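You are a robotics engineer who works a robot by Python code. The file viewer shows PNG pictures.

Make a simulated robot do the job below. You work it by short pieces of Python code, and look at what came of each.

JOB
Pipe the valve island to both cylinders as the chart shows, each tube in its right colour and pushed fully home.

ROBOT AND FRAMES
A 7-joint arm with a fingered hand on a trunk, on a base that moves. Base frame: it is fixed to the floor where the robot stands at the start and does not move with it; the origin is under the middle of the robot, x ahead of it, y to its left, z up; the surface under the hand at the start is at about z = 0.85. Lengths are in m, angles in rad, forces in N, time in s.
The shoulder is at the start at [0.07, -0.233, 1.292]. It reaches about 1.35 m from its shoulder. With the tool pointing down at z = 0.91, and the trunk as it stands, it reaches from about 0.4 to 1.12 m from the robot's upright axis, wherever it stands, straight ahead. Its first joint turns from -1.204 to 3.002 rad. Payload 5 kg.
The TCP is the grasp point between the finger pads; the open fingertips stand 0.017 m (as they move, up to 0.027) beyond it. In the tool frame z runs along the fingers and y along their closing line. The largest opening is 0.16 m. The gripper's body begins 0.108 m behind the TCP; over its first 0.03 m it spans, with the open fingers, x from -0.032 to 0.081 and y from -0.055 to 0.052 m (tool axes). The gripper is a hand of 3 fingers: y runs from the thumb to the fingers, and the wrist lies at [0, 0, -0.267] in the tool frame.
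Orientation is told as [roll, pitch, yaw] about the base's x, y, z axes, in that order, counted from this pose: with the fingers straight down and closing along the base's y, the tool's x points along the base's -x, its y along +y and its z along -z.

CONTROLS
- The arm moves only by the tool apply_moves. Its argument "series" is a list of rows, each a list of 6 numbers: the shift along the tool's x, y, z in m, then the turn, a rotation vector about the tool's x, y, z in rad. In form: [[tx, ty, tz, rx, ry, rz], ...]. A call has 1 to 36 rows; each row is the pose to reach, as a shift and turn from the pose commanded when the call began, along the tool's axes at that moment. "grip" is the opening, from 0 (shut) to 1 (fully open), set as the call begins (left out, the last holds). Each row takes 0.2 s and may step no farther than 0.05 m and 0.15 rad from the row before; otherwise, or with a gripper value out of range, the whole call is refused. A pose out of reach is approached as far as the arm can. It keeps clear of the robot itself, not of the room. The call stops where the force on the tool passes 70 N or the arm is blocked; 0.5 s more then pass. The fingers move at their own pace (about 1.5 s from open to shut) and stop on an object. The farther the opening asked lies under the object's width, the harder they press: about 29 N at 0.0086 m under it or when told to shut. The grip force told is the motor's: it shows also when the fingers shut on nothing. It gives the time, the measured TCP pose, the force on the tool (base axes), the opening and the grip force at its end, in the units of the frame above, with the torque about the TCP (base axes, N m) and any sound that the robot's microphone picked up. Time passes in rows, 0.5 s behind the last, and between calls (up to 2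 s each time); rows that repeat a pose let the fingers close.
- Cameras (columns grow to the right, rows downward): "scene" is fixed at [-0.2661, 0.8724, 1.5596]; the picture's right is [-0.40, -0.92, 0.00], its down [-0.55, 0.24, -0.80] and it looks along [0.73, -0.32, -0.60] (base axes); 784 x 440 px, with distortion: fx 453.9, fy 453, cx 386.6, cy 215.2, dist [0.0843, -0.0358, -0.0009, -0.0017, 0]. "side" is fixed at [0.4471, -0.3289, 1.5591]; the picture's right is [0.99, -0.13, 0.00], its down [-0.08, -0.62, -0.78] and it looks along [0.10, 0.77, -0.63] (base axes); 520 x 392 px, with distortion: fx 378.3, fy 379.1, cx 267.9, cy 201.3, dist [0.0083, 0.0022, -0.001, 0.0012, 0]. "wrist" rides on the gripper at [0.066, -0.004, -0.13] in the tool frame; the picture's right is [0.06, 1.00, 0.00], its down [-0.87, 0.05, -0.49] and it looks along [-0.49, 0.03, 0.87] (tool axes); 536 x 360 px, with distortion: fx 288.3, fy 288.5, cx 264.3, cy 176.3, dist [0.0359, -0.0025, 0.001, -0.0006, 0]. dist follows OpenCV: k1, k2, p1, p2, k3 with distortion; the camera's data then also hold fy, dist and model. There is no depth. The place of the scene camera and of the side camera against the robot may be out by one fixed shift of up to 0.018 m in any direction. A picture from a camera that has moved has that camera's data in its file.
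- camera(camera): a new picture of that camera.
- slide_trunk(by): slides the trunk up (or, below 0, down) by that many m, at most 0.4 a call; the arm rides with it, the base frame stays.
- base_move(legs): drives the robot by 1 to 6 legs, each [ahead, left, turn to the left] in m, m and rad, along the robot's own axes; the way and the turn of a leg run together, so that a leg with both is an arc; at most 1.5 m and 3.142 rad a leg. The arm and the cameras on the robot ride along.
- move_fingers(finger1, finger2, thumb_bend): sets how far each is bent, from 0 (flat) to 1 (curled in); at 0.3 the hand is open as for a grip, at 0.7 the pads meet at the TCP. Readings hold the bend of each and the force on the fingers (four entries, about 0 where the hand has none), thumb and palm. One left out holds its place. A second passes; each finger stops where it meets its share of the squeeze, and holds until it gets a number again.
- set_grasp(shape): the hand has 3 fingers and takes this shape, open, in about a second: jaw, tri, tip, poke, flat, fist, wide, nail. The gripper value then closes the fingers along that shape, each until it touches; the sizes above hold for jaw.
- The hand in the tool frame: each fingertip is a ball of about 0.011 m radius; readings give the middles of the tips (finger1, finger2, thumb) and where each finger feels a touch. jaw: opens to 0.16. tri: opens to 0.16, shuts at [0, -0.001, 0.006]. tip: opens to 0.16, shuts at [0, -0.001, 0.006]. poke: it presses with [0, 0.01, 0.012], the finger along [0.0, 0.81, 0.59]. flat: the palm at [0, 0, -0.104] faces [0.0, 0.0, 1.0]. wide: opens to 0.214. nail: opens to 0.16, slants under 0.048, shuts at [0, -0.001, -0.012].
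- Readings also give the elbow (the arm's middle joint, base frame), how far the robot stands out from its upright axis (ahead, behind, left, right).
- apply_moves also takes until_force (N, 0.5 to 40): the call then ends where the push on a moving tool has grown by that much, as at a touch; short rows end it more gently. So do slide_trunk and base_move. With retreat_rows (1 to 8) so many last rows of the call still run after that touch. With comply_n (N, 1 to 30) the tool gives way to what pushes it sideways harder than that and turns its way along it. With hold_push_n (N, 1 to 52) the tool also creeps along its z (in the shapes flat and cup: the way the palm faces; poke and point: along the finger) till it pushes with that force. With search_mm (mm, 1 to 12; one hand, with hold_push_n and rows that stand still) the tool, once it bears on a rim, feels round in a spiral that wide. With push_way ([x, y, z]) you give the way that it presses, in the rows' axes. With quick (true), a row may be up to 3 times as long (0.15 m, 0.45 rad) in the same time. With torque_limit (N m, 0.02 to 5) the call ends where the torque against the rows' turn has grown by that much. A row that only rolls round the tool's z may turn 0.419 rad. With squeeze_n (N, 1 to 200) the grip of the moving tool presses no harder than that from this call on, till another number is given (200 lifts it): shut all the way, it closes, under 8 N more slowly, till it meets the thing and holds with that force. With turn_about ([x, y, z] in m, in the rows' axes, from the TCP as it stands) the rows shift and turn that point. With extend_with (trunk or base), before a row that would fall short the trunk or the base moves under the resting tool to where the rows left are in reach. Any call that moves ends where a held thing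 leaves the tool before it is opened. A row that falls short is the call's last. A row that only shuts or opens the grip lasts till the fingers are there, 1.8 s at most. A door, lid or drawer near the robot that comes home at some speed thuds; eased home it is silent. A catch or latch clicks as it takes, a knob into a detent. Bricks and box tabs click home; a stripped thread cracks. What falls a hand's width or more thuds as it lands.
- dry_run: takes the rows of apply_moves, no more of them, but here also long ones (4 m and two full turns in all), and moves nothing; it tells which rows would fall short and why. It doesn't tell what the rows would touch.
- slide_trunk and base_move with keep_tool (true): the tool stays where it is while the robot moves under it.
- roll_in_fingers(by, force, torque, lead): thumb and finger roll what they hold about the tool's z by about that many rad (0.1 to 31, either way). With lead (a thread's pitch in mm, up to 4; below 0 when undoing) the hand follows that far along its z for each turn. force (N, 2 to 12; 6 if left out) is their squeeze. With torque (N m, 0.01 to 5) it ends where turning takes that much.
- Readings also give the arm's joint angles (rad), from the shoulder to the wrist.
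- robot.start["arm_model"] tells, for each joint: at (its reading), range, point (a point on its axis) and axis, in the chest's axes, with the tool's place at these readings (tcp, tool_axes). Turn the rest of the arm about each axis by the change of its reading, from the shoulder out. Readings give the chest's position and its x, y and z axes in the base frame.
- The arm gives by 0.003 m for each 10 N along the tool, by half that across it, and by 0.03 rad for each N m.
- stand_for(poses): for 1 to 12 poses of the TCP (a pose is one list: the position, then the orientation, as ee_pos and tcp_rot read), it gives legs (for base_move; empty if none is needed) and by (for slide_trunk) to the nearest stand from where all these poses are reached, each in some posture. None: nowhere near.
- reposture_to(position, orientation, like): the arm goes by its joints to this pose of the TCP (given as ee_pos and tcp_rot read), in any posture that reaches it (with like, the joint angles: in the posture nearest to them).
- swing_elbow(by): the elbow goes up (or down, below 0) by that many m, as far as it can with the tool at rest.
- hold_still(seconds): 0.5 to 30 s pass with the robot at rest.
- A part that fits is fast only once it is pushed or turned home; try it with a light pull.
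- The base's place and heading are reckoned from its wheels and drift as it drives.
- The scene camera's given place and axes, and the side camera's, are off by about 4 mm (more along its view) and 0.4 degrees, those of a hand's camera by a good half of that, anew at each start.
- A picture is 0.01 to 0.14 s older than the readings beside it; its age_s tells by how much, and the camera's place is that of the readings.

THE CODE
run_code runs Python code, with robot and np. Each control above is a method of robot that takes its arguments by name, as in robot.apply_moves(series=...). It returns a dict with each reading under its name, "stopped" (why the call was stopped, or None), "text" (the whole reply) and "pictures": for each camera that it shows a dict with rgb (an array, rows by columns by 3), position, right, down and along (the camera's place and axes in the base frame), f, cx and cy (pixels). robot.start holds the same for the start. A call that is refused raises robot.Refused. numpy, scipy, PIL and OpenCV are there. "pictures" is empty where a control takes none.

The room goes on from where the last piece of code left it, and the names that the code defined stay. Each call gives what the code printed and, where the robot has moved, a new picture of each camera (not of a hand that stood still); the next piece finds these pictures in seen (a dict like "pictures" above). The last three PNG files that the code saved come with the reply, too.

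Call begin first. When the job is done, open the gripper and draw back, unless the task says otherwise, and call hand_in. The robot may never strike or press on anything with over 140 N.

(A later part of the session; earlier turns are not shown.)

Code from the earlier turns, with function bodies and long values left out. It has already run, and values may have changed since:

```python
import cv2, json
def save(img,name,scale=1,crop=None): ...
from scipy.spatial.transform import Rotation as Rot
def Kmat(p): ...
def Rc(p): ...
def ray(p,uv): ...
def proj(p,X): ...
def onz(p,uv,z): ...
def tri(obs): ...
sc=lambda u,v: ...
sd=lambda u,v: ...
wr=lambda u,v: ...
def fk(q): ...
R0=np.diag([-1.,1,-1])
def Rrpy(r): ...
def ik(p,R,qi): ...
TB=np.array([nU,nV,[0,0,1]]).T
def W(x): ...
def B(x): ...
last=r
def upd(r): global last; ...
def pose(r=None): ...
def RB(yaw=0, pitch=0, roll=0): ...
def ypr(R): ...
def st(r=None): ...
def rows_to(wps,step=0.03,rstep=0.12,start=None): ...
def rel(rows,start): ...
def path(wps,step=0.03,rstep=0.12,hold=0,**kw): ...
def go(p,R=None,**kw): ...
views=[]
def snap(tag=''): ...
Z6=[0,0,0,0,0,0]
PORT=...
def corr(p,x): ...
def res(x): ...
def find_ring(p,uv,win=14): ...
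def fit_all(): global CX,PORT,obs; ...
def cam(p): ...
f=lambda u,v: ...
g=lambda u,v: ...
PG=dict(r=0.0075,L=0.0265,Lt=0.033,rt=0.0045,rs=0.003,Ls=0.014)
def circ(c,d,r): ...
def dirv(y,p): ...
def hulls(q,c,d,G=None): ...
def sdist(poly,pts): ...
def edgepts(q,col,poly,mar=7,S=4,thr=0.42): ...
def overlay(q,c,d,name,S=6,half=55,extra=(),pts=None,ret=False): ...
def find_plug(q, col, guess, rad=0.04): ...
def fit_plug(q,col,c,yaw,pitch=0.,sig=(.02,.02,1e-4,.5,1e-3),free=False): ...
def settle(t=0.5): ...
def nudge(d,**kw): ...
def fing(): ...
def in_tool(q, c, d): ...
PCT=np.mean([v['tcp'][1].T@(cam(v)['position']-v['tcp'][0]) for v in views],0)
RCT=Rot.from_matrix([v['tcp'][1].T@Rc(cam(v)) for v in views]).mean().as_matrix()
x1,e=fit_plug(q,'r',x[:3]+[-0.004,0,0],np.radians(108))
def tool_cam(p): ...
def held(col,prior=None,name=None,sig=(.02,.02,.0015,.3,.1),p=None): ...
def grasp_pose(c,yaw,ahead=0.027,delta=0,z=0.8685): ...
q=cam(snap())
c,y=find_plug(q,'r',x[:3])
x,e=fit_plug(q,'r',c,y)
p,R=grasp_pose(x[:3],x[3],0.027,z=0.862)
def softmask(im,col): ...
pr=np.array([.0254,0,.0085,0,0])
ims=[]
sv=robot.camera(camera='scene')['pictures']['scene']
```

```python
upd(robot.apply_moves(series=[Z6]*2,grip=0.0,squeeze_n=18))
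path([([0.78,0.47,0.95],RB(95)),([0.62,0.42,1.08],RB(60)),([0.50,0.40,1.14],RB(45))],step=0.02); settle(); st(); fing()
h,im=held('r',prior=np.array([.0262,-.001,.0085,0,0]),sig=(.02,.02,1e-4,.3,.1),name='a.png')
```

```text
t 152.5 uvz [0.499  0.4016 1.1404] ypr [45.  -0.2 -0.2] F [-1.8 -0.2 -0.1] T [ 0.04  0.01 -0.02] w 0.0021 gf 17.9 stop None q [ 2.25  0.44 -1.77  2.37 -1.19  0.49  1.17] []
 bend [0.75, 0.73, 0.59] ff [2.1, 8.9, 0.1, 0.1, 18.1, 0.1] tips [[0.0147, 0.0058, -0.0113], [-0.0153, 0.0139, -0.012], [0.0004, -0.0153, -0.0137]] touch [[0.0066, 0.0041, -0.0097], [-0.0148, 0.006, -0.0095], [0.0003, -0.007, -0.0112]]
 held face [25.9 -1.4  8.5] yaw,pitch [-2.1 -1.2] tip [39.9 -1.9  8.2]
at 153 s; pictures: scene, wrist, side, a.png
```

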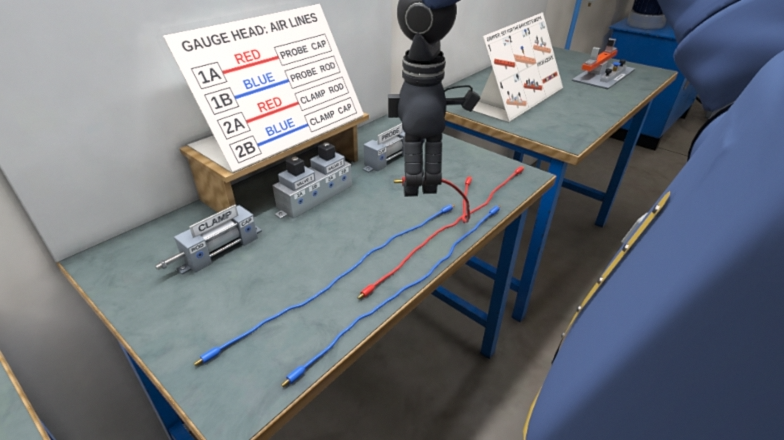

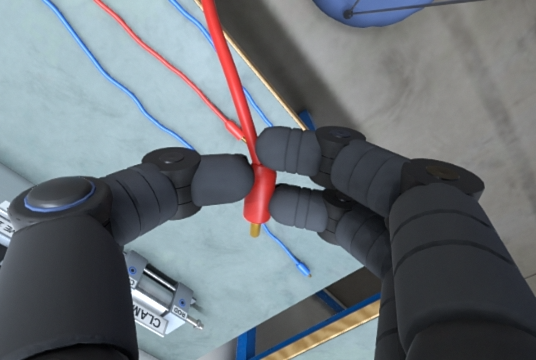

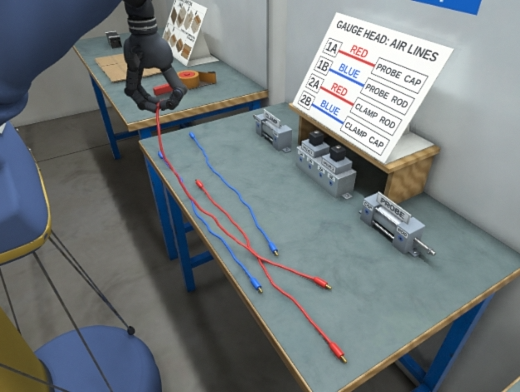

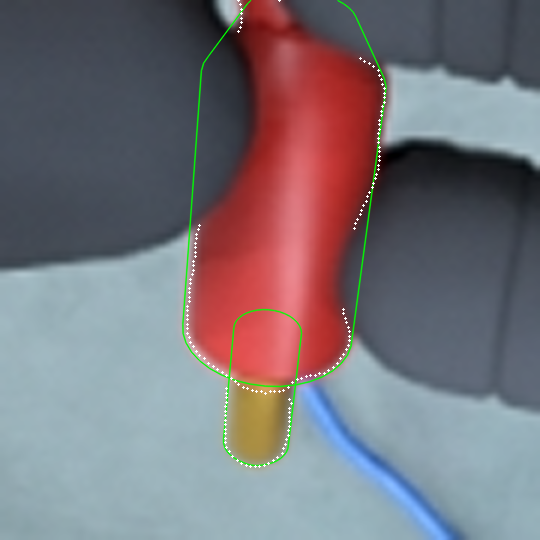

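```python
YP=-0.43
def RU(R): return TB.T@R@R0     # upright tool axes in bench coordinates
def tool_for(port,h,gap,roll=0,dy=0,dz=0,pitch_gain=1.0):
    # tool pose that puts the stem's tip 'gap' before the port, the plug along the port's axis
    Rp=Rot.from_euler('ZYX',[h[3],-h[4]*pitch_gain,0]).as_matrix()
    Rw=Rot.from_euler('ZYX',np.radians([YP,0,roll])).as_matrix()
    Ru=Rw@Rp.T; tip=h[:3]+dirv(h[3],h[4])*PG['Ls']
    X=np.array(PORT[port])+[0,dy,dz]-dirv(np.radians(YP),0)*gap
    return X-Ru@tip, TB@Ru@R0
hh=h.copy(); hh[4]=0
p,R=tool_for('1A',hh,0.015); print(p,ypr(R))
path([([0.70,0.37,1.05],RB(15)),(p+[-0.03,0,0.04],R),(p+[-0.01,0,0.0],R)],step=0.02); settle(); st()
go(p,R,step=0.005); settle(); st(); fing()
pp=snap(); h,im=held('r',prior=hh,sig=(.02,.02,1e-4,.3,.1),p=pp)
def zoom(p,name,ports=(),c=(262,235),half=60,S=7):
    q=cam(p); x0,y0=c[0]-half,c[1]-half
    im=cv2.resize(p['rgb'][y0:y0+2*half,x0:x0+2*half],None,fx=S,fy=S,interpolation=cv2.INTER_CUBIC)
    for k in ports:
        uv=(proj(q,W(PORT[k]))[0]-[x0,y0]+.5)*S-.5; cv2.drawMarker(im,(int(uv[0]),int(uv[1])),(0,255,0),cv2.MARKER_CROSS,10,1)
    if name: save(im,name)
    return im
zoom(pp,'a.png',['1A'])
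```

```text
[0.8524 0.3471 0.8817] [ 1.6215 -0.      0.    ]
t 158.7 uvz [0.8423 0.3484 0.8804] ypr [ 1.5 -0.2 -0.1] F [-0.3  0.5 -0.4] T [ 0.    0.01 -0.05] w 0.0021 gf 17.9 stop None q [ 1.83  0.36 -2.11  1.6  -1.12  0.23  1.2 ] []
t 160.3 uvz [0.8524 0.346  0.882 ] ypr [1.5 0.1 0.3] F [-0.6  0.1  0.7] T [-0.03 -0.02 -0.04] w 0.0021 gf 18.2 stop None q [ 1.83  0.36 -2.11  1.58 -1.12  0.24  1.18] []
 bend [0.75, 0.73, 0.59] ff [1.8, 8.5, 0.0, 0.0, 17.7, 0.0] tips [[0.0147, 0.0058, -0.0113], [-0.0153, 0.0139, -0.012], [0.0004, -0.0153, -0.0137]] touch [[0.0067, 0.0034, -0.0099], [-0.0154, 0.0063, -0.0095], [-0.0002, -0.0078, -0.0104]]
 held face [25.3 -1.4  8.5] yaw,pitch [-2.  -0.3] tip [39.3 -1.9  8.4]
at 160 s; pictures: scene, wrist, side, a.png
```

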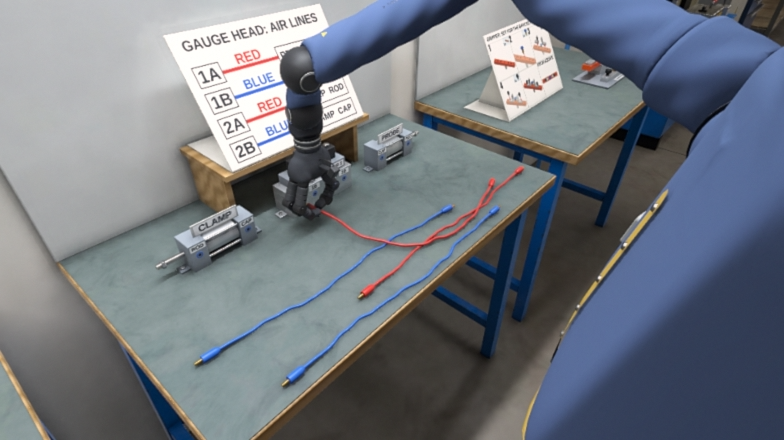

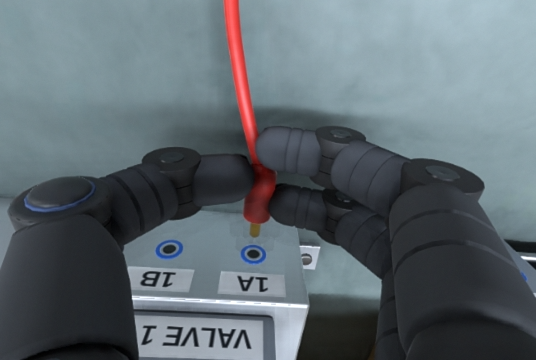

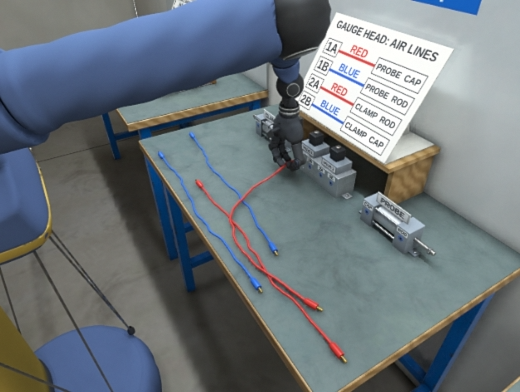

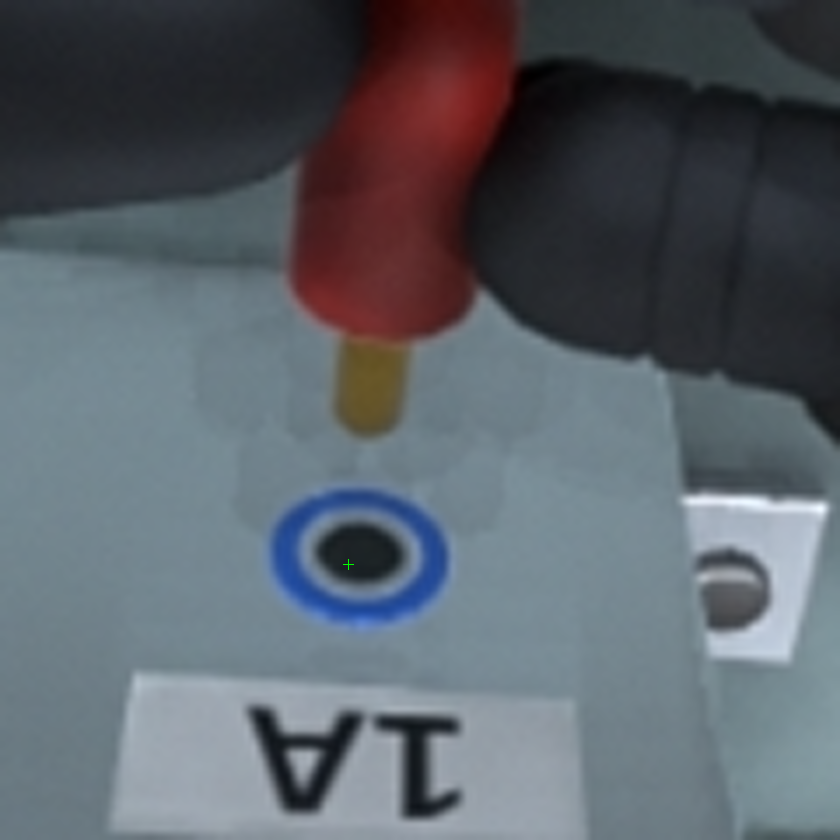

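```python
from scipy.ndimage import map_coordinates
from scipy.optimize import minimize
def ring_fit(p,port,arc=(-30,210),rng_=0.004):
    q=cam(p); im=p['rgb'].astype(float); bl=(im[...,2]-im[...,0])
    th=np.radians(np.linspace(arc[0],arc[1],40)); X0=np.array(PORT[port])
    def pts(d,r): return proj(q,(X0+np.c_[0*th,d[0]+r*np.cos(th),d[1]+r*np.sin(th)])@TB.T)
    def val(d,r): uv=pts(d,r); return map_coordinates(bl,[uv[:,1],uv[:,0]],order=1)
    def sc(d): return -(val(d,.0059)-.5*val(d,.0038)-.5*val(d,.008)).mean()
    g=np.arange(-rng_,rng_+1e-6,0.0007); best=min((sc((i,j)),i,j) for i in g for j in g)
    so=minimize(lambda d:sc(d/1000),np.array(best[1:])*1000,method='Nelder-Mead',options=dict(xatol=.02,fatol=.01,initial_simplex=np.array(best[1:])*1000+np.array([[0,0],[.4,0],[0,.4]])))
    d=so.x/1000; return proj(q,W(X0+[0,d[0],d[1]]))[0],-so.fun
def port_tool(p,port,**kw):
    uv,score=ring_fit(p,port,**kw); q=cam(p); o,d=ray(q,uv); X=o+d*((W(PORT[port])-o)@d)
    Rt=Rc(q)@RCT.T; pt=q['position']-Rt@PCT
    return R0@Rt.T@(X-pt),uv,score
def offset(port,col,prior,name=None):
    p=snap(); h,im=held(col,prior=prior,sig=(.02,.02,1e-4,.3,.001),p=p)
    X,uv,score=port_tool(p,port); tip=h[:3]+dirv(*h[3:])*PG['Ls']
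    e=Rot.from_euler('z',-YP,degrees=True).apply(RU(pose()[1])@(X-tip))
    print(' port - tip (mm)',np.round(e*1000,1),'ring',np.round(uv,1),round(score))
    z=zoom(p,None,half=45,S=6,c=(int(uv[0]),int(uv[1])-18)); t=(uv-[int(uv[0])-45,int(uv[1])-63]+.5)*6-.5; cv2.drawMarker(z,(int(t[0]),int(t[1])),(0,255,0),cv2.MARKER_CROSS,10,1)
    if name: save(np.hstack([im,z]),name)
    return e,h
def along(d,dy=0,dz=0): return Rot.from_euler('z',YP,degrees=True).apply([d,dy,dz])
e,h=offset('1A','r',hh)
nudge(along(e[0]-0.006,e[1],e[2]),step=0.004); settle(); st()
e,h=offset('1A','r',hh,'a.png')
```

```text
held face [25.3 -1.4  8.5] yaw,pitch [-1.8 -0. ] tip [39.3 -1.9  8.5]
 port - tip (mm) [15.7  0.5 -0.4] ring [252.9 254.5] 71
t 162.1 uvz [0.8624 0.3472 0.8815] ypr [1.5 0.2 0.3] F [0.2 1.2 0. ] T [0.02 0.01 0.  ] w 0.0021 gf 17.7 stop None q [ 1.83  0.35 -2.11  1.55 -1.12  0.24  1.17] []
 held face [25.1 -1.3  8.5] yaw,pitch [-1.4 -0. ] tip [39.1 -1.6  8.5]
 port - tip (mm) [ 6.  -0.2  0.7] ring [253.4 242.9] 56
at 162 s; pictures: scene, wrist, side, a.png
```

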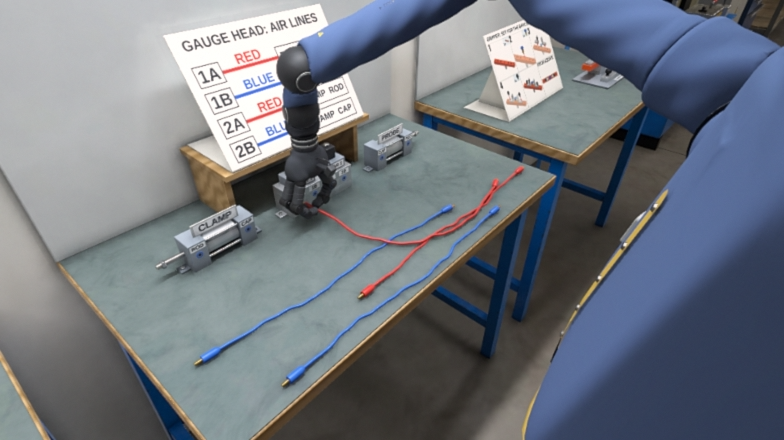

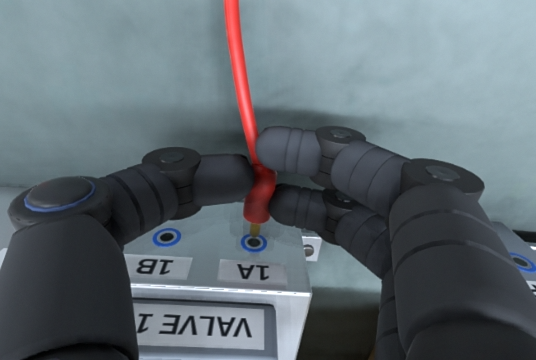

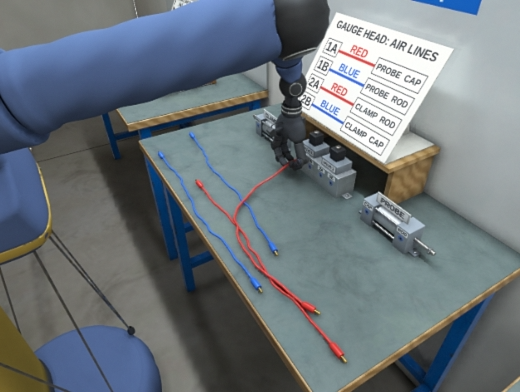

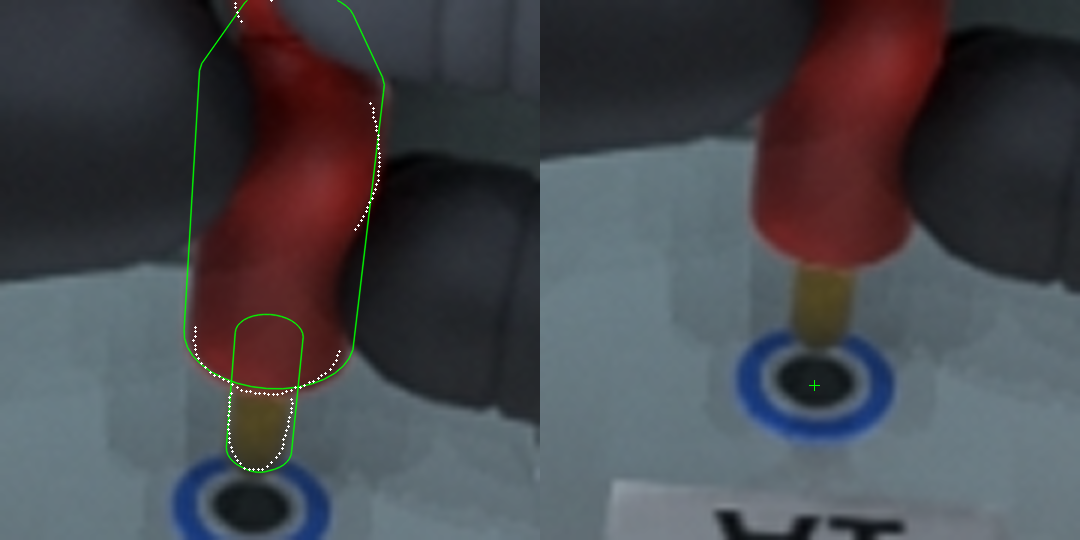

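```python
nudge(along(0.014,0,0),step=0.001,until_force=4); st(); print(last['text'].split('\n')[-1]); settle(); st(); fing()
zoom(snap(),'a.png',['1A'])
```

```text
t 165.0 uvz [0.8712 0.348  0.8812] ypr [1.6 0.2 0.3] F [-1.2  0.3  0. ] T [ 0.02 -0.02 -0.01] w 0.0021 gf 17.7 stop stopped in row 12: the force on the tool changed by as much as was asked; the commanded pose now lies on the row's line, as far along as the tool got q [ 1.84  0.33 -2.13  1.52 -1.11  0.26  1.16] []
stopped in row 12: the force on the tool changed by as much as was asked; the commanded pose now lies on the row's line, as far along as the tool got
t 165.5 uvz [0.8712 0.348  0.8813] ypr [1.6 0.2 0.3] F [-2.   0.8  0.3] T [ 0.02 -0.02 -0.04] w 0.0021 gf 18.4 stop None q [ 1.84  0.33 -2.13  1.52 -1.11  0.26  1.16] []
 bend [0.75, 0.73, 0.59] ff [1.6, 7.3, 0.0, 0.1, 18.1, 0.1] tips [[0.0149, 0.0074, -0.0099], [-0.0153, 0.0139, -0.012], [0.0004, -0.0153, -0.0137]] touch [[0.0072, 0.0042, -0.0094], [-0.0147, 0.0058, -0.0091], [-0.0009, -0.007, -0.01]]
at 166 s; pictures: scene, wrist, side, a.png
```

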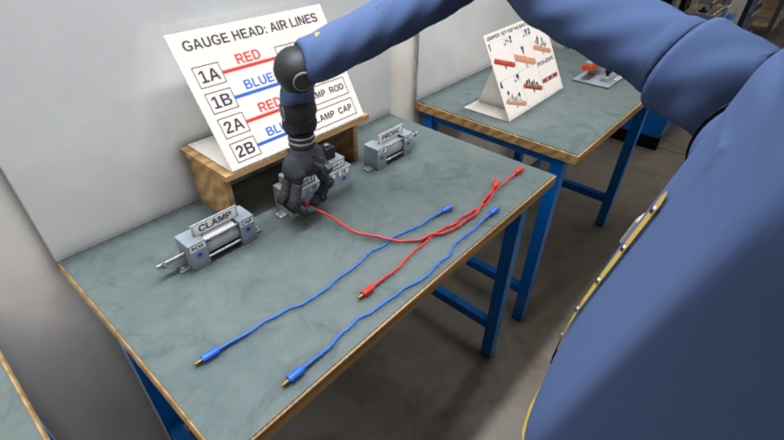

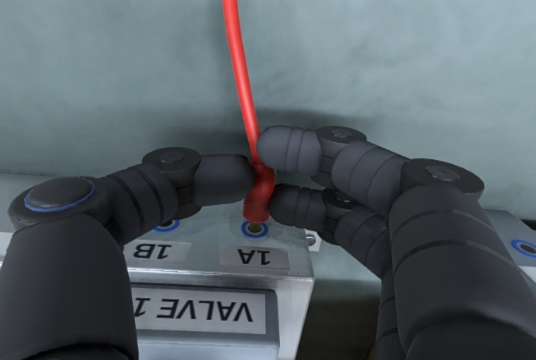

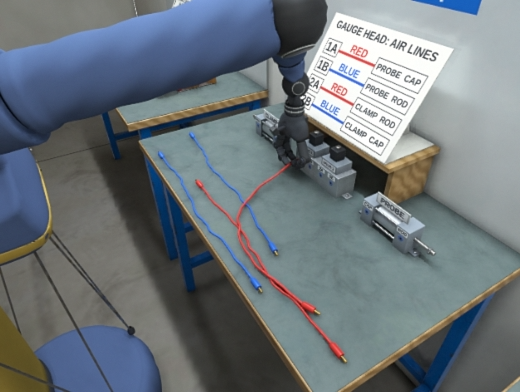

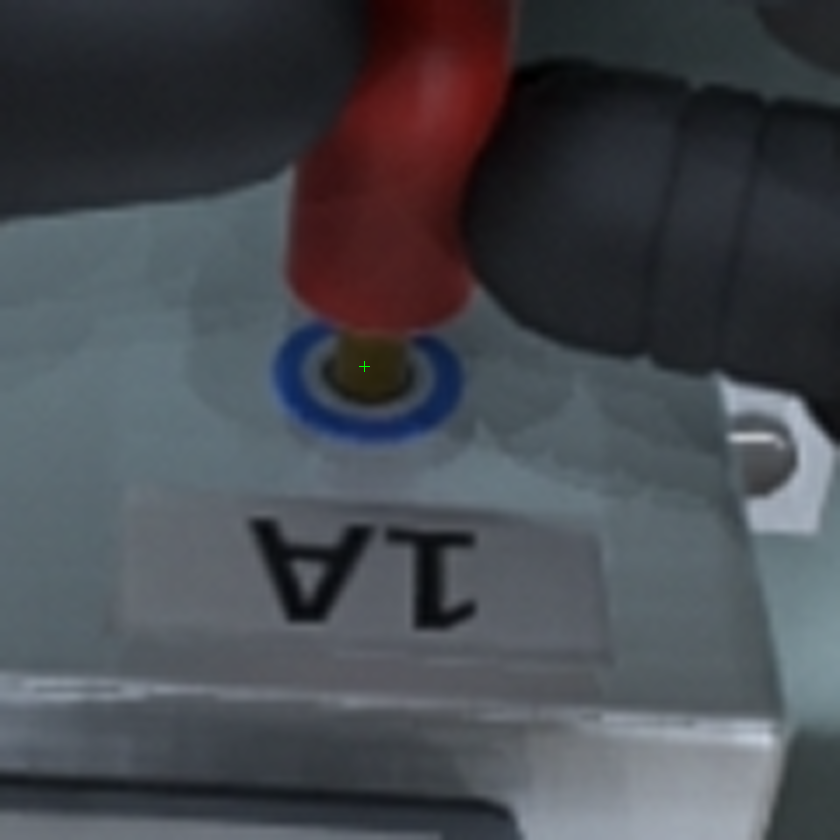

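```python
def extra(r=None):
    r=r or last
    known={'stopped','text','t','ee_pos','tcp_rot','wrist_force','torque','gripper_width','grasp_force','shape','bend','finger forces','fingertips','touch','joint angles','elbow','trunk travel left (down, up)','robot x, y, heading','stands out','chest position','chest axes','pictures',"joints allow a turn about the tool's z of"}
    ex={k:v for k,v in r.items() if k not in known}
    if ex: print('  ',ex)
def stepin(n,d=0.0015,fmax=22):
    for i in range(n):
        nudge(along(d),hold=2); F=B(last['wrist_force'])
        print(np.round(B(last['ee_pos']),4),np.round(F,1),np.round(B(last['torque']),2),last['finger forces']); extra()
        if -F[0]>fmax or abs(F[1])>10 or abs(F[2])>10: break
stepin(9)
fing(); zoom(snap(),'a.png',['1A'])
```

```text
[0.8736 0.3474 0.8805] [-2.3  0.4  0. ] [ 0.01 -0.03 -0.01] [1.9, 8.0, 0.0, 0.0, 18.9, 0.0]
   {'mean force': [-3.08, -1.26, 0.22]}
[0.8745 0.3477 0.8816] [-2.7  0.4 -0.3] [-0.01 -0.05  0.01] [1.8, 8.2, 0.1, 0.1, 19.0, 0.0]
   {'mean force': [-3.03, -0.81, 0.92]}
[0.8748 0.348  0.8821] [-5.3 -0.5 -0.5] [ 0.05 -0.01  0.  ] [1.9, 7.4, 0.0, 0.1, 19.7, 0.1]
   {'mean force': [-3.91, -2.14, -0.05]}
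[0.875  0.3467 0.8809] [-6.4 -1.1  1.4] [ 0.02 -0.1   0.01] [2.1, 8.0, 0.0, 0.0, 19.5, 0.0]
   {'mean force': [-5.06, -2.62, 0.65]}
[0.8761 0.347  0.8818] [-8.2  1.1  0.7] [ 0.02 -0.14 -0.02] [2.4, 8.1, 0.1, 0.1, 19.3, 0.0]
   {'mean force': [-7.89, -3.59, 0.62]}
[0.8766 0.3468 0.8821] [-10.    1.1   1.1] [ 0.04 -0.11  0.02] [2.9, 9.0, 0.0, 0.0, 19.0, 0.0]
   {'mean force': [-9.44, -3.84, 0.31]}
[0.8802 0.3465 0.8816] [-9.4  1.7  1.3] [ 0.02 -0.08  0.02] [3.0, 8.8, 0.0, 0.1, 18.8, 0.0]
   {'mean force': [-9.78, -3.13, 1.03]}
[0.8806 0.3464 0.8824] [-9.8  0.2  1.1] [ 0.01 -0.15  0.02] [2.9, 8.7, 0.1, 0.0, 19.3, 0.1]
   {'mean force': [-8.6, -2.85, 1.39], 'heard': 'snap'}
[0.8809 0.346  0.8816] [-12.    0.2   1.5] [ 0.01 -0.14 -0.01] [3.4, 8.2, 0.0, 0.1, 19.9, 0.0]
   {'mean force': [-10.61, -5.01, 0.74]}
 bend [0.75, 0.73, 0.59] ff [3.4, 8.2, 0.0, 0.1, 19.9, 0.0] tips [[0.0149, 0.0074, -0.0099], [-0.0149, 0.0137, -0.0112], [0.0004, -0.0153, -0.0137]] touch [[0.0072, 0.0038, -0.0092], [-0.0148, 0.0065, -0.009], [-0.0011, -0.0065, -0.0095]]
at 172 s; pictures: scene, wrist, side, a.png
```

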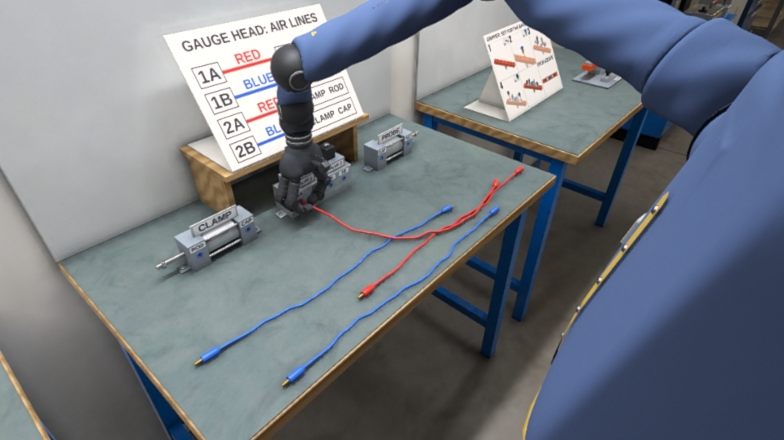

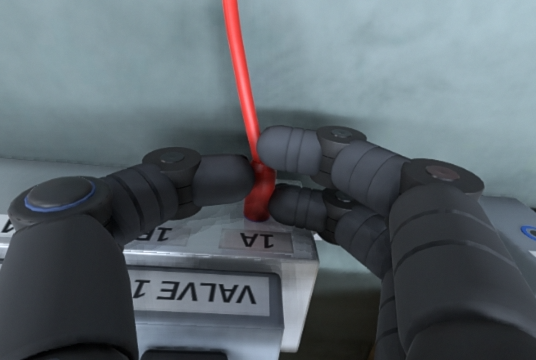

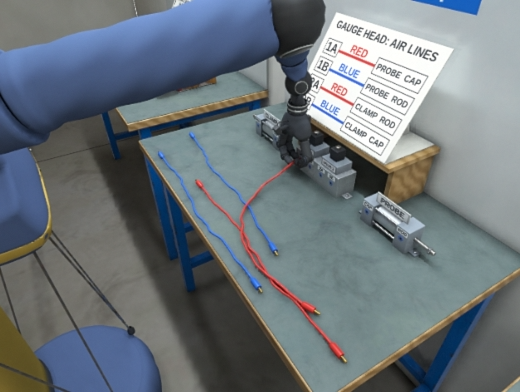

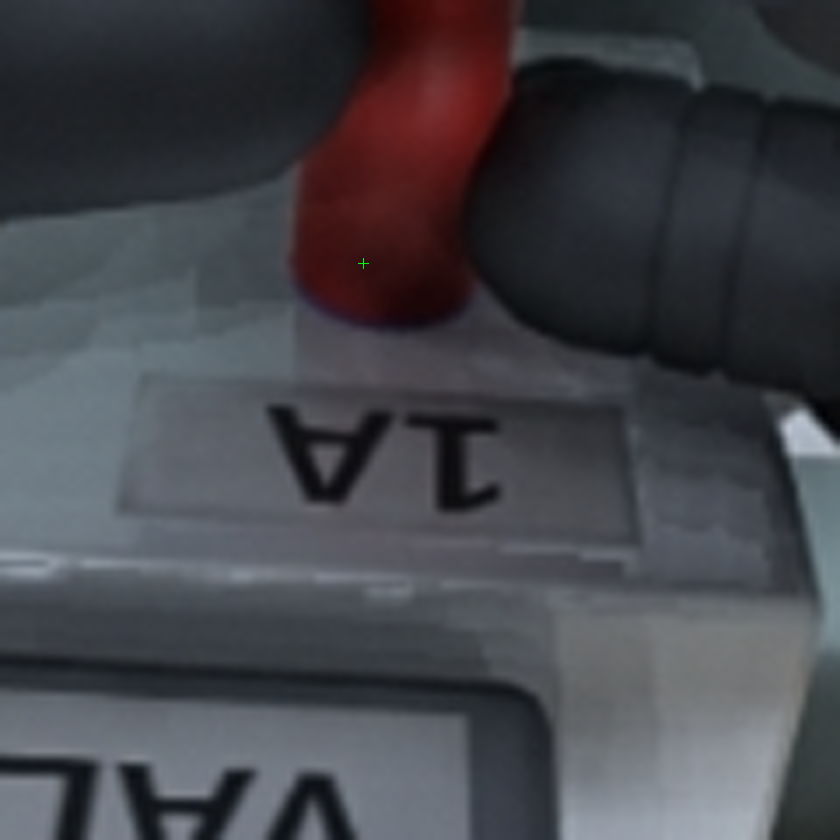

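```python
stepin(4,0.001,fmax=17); z1=zoom(snap(),None)
def stepout(n,d=0.001,fmax=4):
    for i in range(n):
        nudge(along(-d),hold=2); F=B(last['mean force'])
        print(np.round(B(last['ee_pos']),4),np.round(F,1),last.get('heard',''))
        if F[0]>fmax: break
stepout(14); z2=zoom(snap(),None); save(np.hstack([z1,z2]),'a.png')
```

```text
[0.8812 0.346  0.8816] [-16.5   0.6   1.1] [ 0.01 -0.14  0.  ] [4.1, 8.3, 0.0, 0.0, 20.1, 0.0]
   {'mean force': [-13.91, -5.97, 1.94]}
[0.8812 0.346  0.8816] [-17.7   0.1   2.5] [ 0.   -0.17  0.02] [4.5, 8.7, 0.0, 0.1, 20.3, 0.0]
   {'mean force': [-16.36, -7.48, 2.27]}
[0.8812 0.346  0.8816] [-18.1   0.4   2.6] 
[0.881  0.346  0.8816] [-14.    0.1   2.8] 
[0.8809 0.346  0.8817] [-9.4  0.   1.8] 
[0.8807 0.346  0.8817] [-4.3  0.4  1.5] 
[0.8806 0.3459 0.8817] [-0.6  1.8  0.9] 
[0.8804 0.3458 0.8817] [2.4 1.3 0.8] 
[0.8804 0.3458 0.8817] [3.4 2.  1. ] 
[0.8806 0.3469 0.8814] [7.  1.  0.2]
at 179 s; pictures: scene, wrist, side, a.png
```

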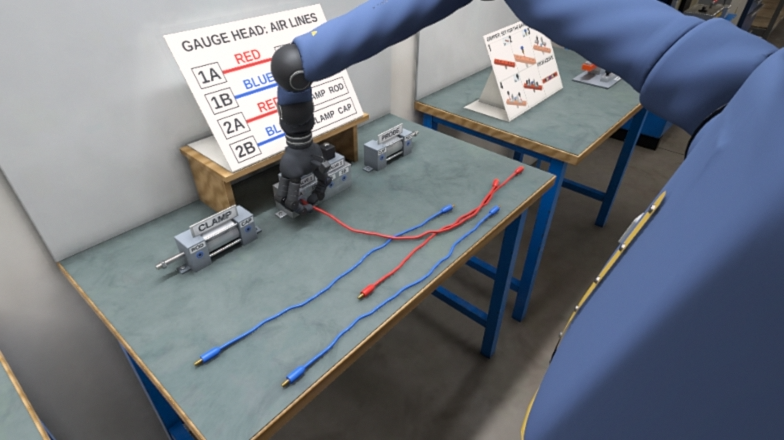

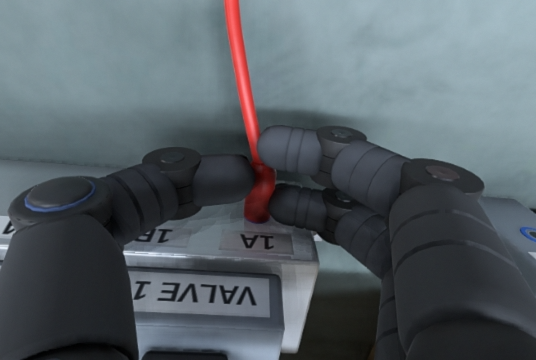

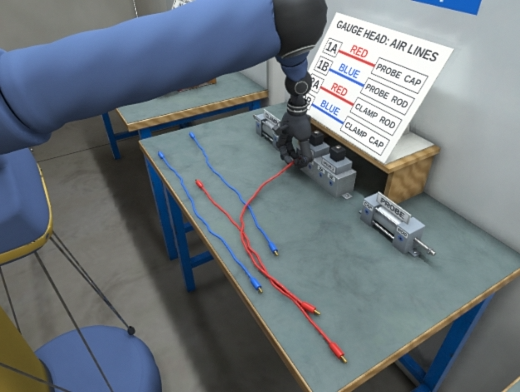

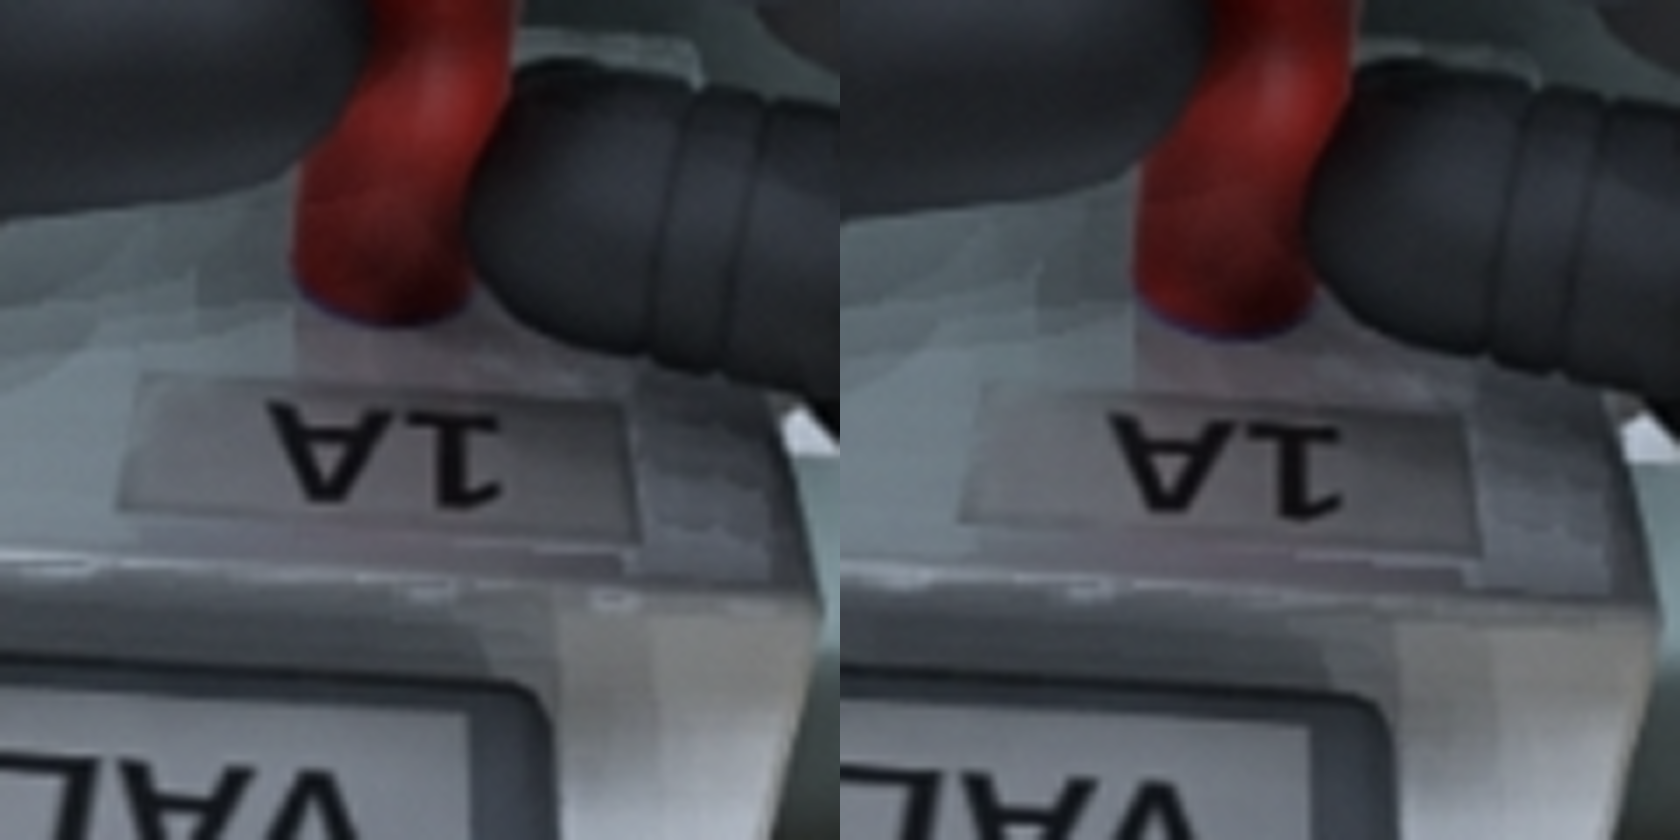

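```python
def relax():
    for i in range(4):
        F=B(settle(0.5)['wrist_force'])
        if np.linalg.norm(F)<1.8: break
        nudge(np.clip(F*0.00024,-0.004,0.004))
    print('relaxed',np.round(F,1))
def release(g=0.15):
    relax(); upd(robot.apply_moves(series=[Z6]*4,grip=g)); st(); extra()
    nudge([-0.004,0,0.004],until_force=6); nudge([-0.01,0,0.03],step=0.006,until_force=6); st(); extra()
nudge(along(0.004),step=0.001,hold=2); st()
release(); nudge([-0.03,0,0.03]); settle(); save(snap()['rgb'],'a.png',2)
go([0.66,0.0,1.02],RB(-45)); settle(); st(); save(snap()['rgb'],'b.png',2.5)
```

```text
t 180.3 uvz [0.8809 0.3468 0.8813] ypr [1.7 0.1 0.2] F [-0.7  0.7  0.9] T [ 0.01 -0.04  0.02] w 0.0019 gf 18.4 stop None q [ 1.83  0.33 -2.13  1.5  -1.11  0.27  1.14] []
relaxed [ 0.9 -1.3 -1.6]
t 185.8 uvz [0.8814 0.3471 0.8825] ypr [1.5 0.1 0.2] F [-0.4 -0.   0.2] T [-0.01 -0.02  0.  ] w 0.0243 gf 0.2 stop None q [ 1.83  0.33 -2.12  1.5  -1.12  0.27  1.14] []
   {'mean force': [0.39, -0.19, -0.21]}
t 188.2 uvz [0.865  0.3481 0.9167] ypr [1.4 0.1 0.2] F [0.2 0.4 1.1] T [0.01 0.   0.  ] w 0.0243 gf 0.1 stop None q [ 1.88  0.35 -2.11  1.55 -1.14  0.29  1.17] []
t 193.7 uvz [ 0.6637 -0.0002  1.0184] ypr [-44.5  -0.1  -0.2] F [0.1 0.3 0.4] T [-0.02  0.01  0.02] w 0.0243 gf 0.0 stop None q [ 2.17  1.06 -2.16  2.05 -1.4   0.22  1.7 ] []
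at 194 s; pictures: scene, wrist, side, a.png, b.png
```

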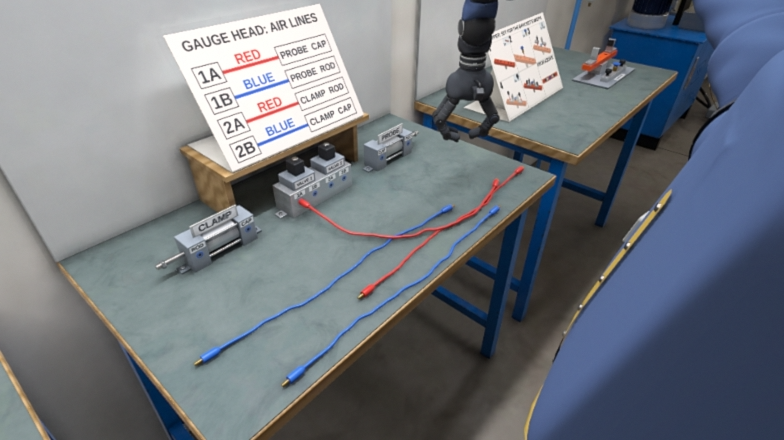

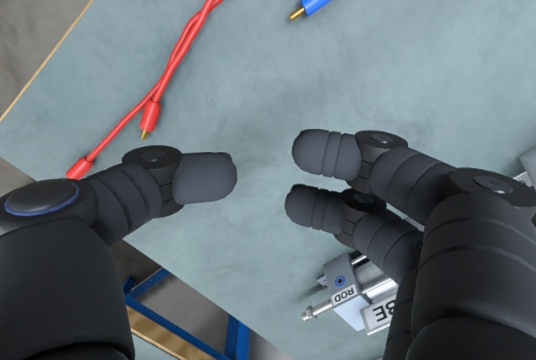

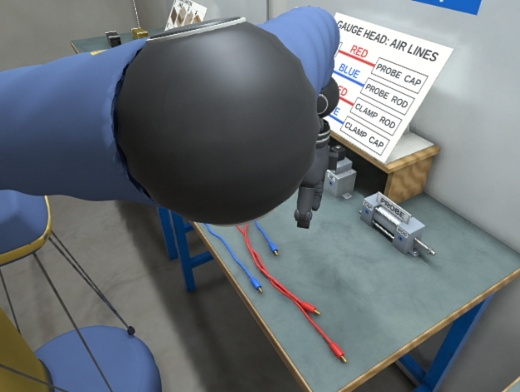

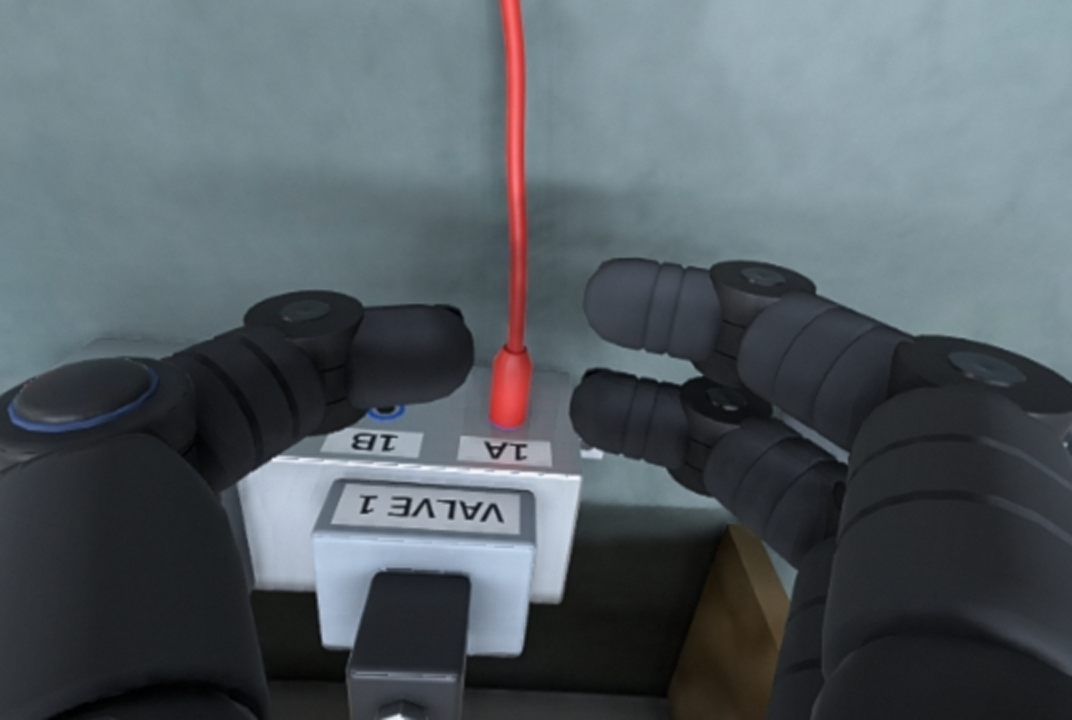

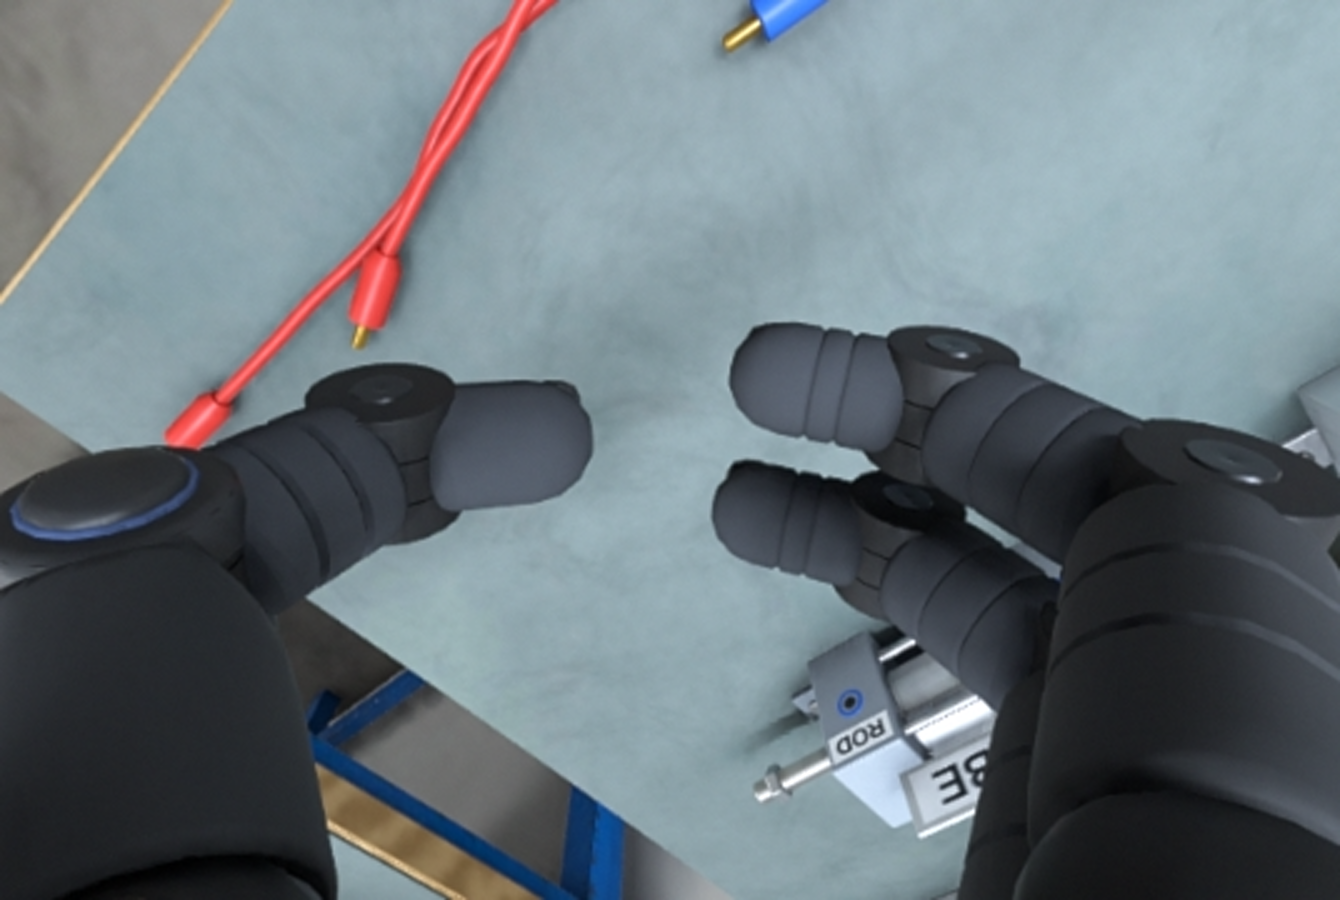

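```python
q=cam(views[-1]); g0=B(onz(q,g(362,335),0.8575)); print(g0)
c,y=find_plug(q,'r',g0); print(c,np.degrees(y))
p,R=grasp_pose(c,y,0.027,z=0.90)
print(robot.dry_run(series=rel([(W(p),R)],pose()))['text'])
go(p,R,grip=0.18); settle(); st()
q=cam(snap()); save(q['rgb'],'a.png',5,(160,40,360,220))
```

```text
[ 0.6136 -0.1271  0.8575]
[ 0.6073 -0.1239  0.8575] -38.280976613203336
every row is in reach
fingertips at the last pose, as now bent (base frame): [[0.569, 0.169, 0.913], [0.598, 0.162, 0.912], [0.572, 0.12, 0.913]]
t 195.8 uvz [ 0.5859 -0.1069  0.8998] ypr [-38.7  -0.1   0.2] F [ 0.1 -0.5  0.3] T [-0.01  0.04 -0.02] w 0.0273 gf 0.1 stop None q [ 2.08  1.33 -2.25  2.09 -1.36  0.01  1.4 ] []
at 196 s; pictures: scene, wrist, side, a.png
```

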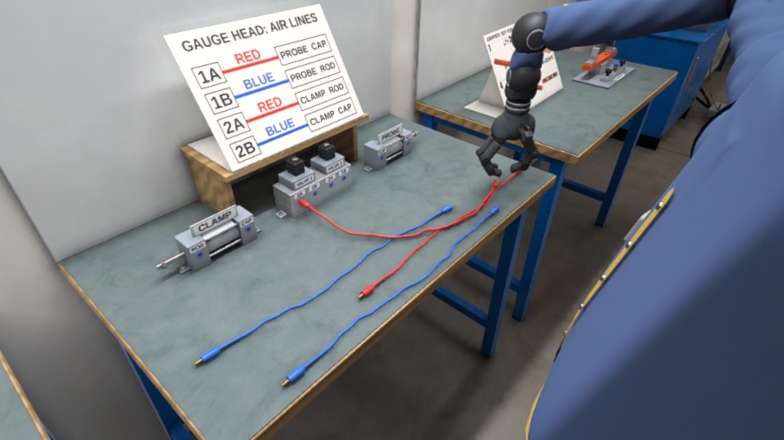

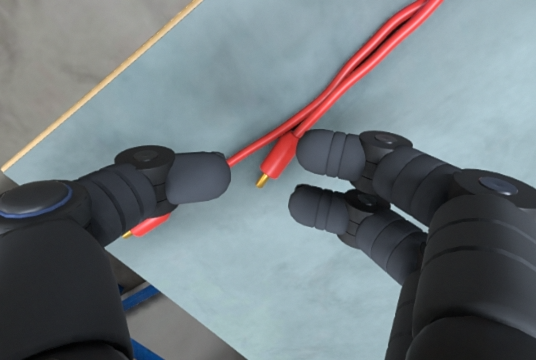

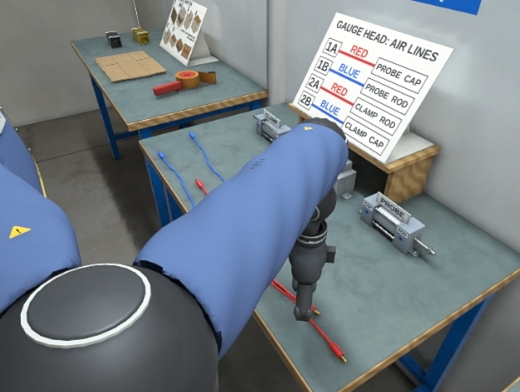

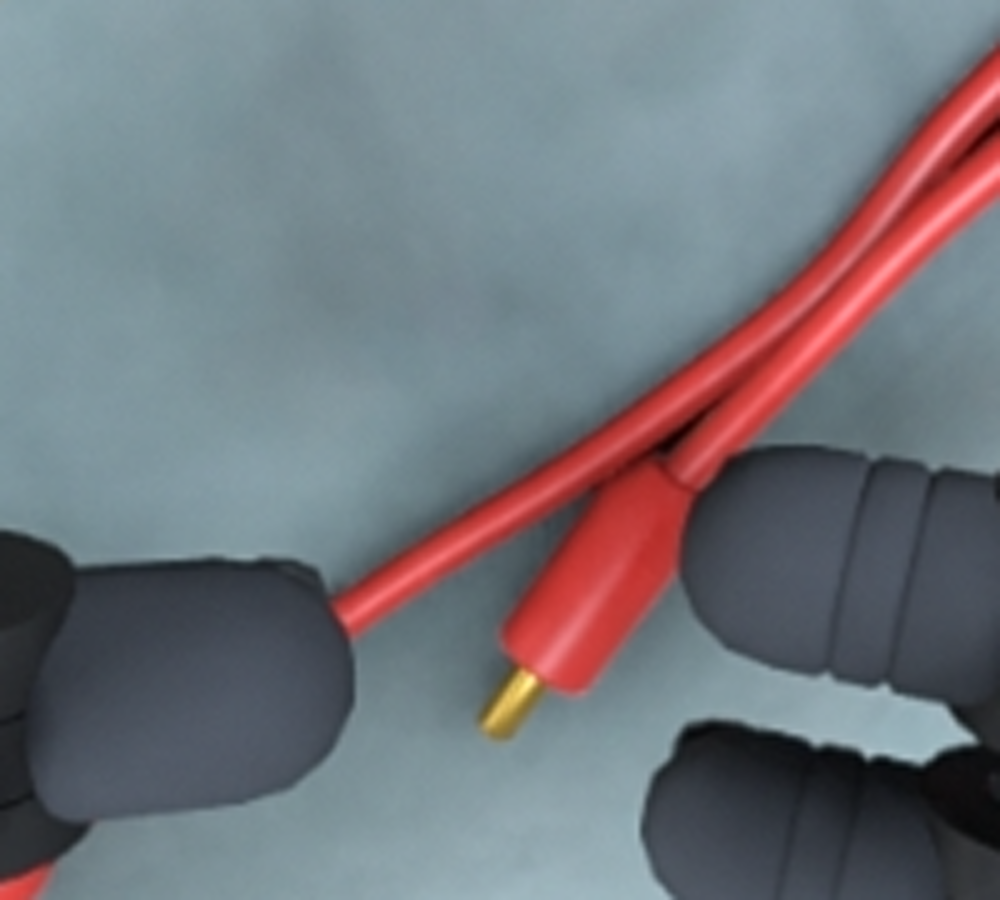

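```python
c=B(onz(q,((545+.5)/5-.5+160,(668+.5)/5-.5+40),0.8575)); c2=B(onz(q,((672+.5)/5-.5+160,(488+.5)/5-.5+40),0.8575)); d=c-c2; y=np.arctan2(d[1],d[0]); print(c,np.degrees(y))
x,e=fit_plug(q,'r',c,y); print(x,np.degrees(x[3])); overlay(q,x[:3],dirv(*x[3:]),'a.png',pts=e)
p,R=grasp_pose(x[:3],x[3],0.020,z=0.875)
go(p,R,grip=0.16); settle(); st()
go(p+[0,0,-0.0195],R,step=0.003,until_force=2.5); st(); fing()
save(snap()['rgb'],'b.png',5,(160,80,360,260))
```

```text
[ 0.6134 -0.1201  0.8575] -66.86232824237987
[ 0.6121 -0.1195  0.8575 -1.1838 -0.    ] -67.82523218537064
t 197.6 uvz [ 0.6054 -0.1007  0.8768] ypr [-67.7   0.3  -0.1] F [0.1 0.3 0.2] T [0.   0.01 0.  ] w 0.0263 gf 0.0 stop None q [ 2.03  1.28 -2.25  2.05 -1.3  -0.01  1.91] []
t 199.7 uvz [ 0.6046 -0.1012  0.8529] ypr [-67.8  -0.1   0.2] F [-0.4 -0.4  0.2] T [ 0.03 -0.01  0.  ] w 0.0263 gf 0.0 stop None q [ 1.95  1.28 -2.21  2.04 -1.28 -0.04  1.9 ] []
 bend [0.69, 0.69, 0.55] ff [0.0, 0.0, 0.0, 0.0, 0.0, 0.0] tips [[0.0148, 0.0224, -0.0106], [-0.0147, 0.0236, -0.0104], [-0.0005, -0.0249, -0.013]] touch None
at 200 s; pictures: scene, wrist, side, a.png, b.png
```

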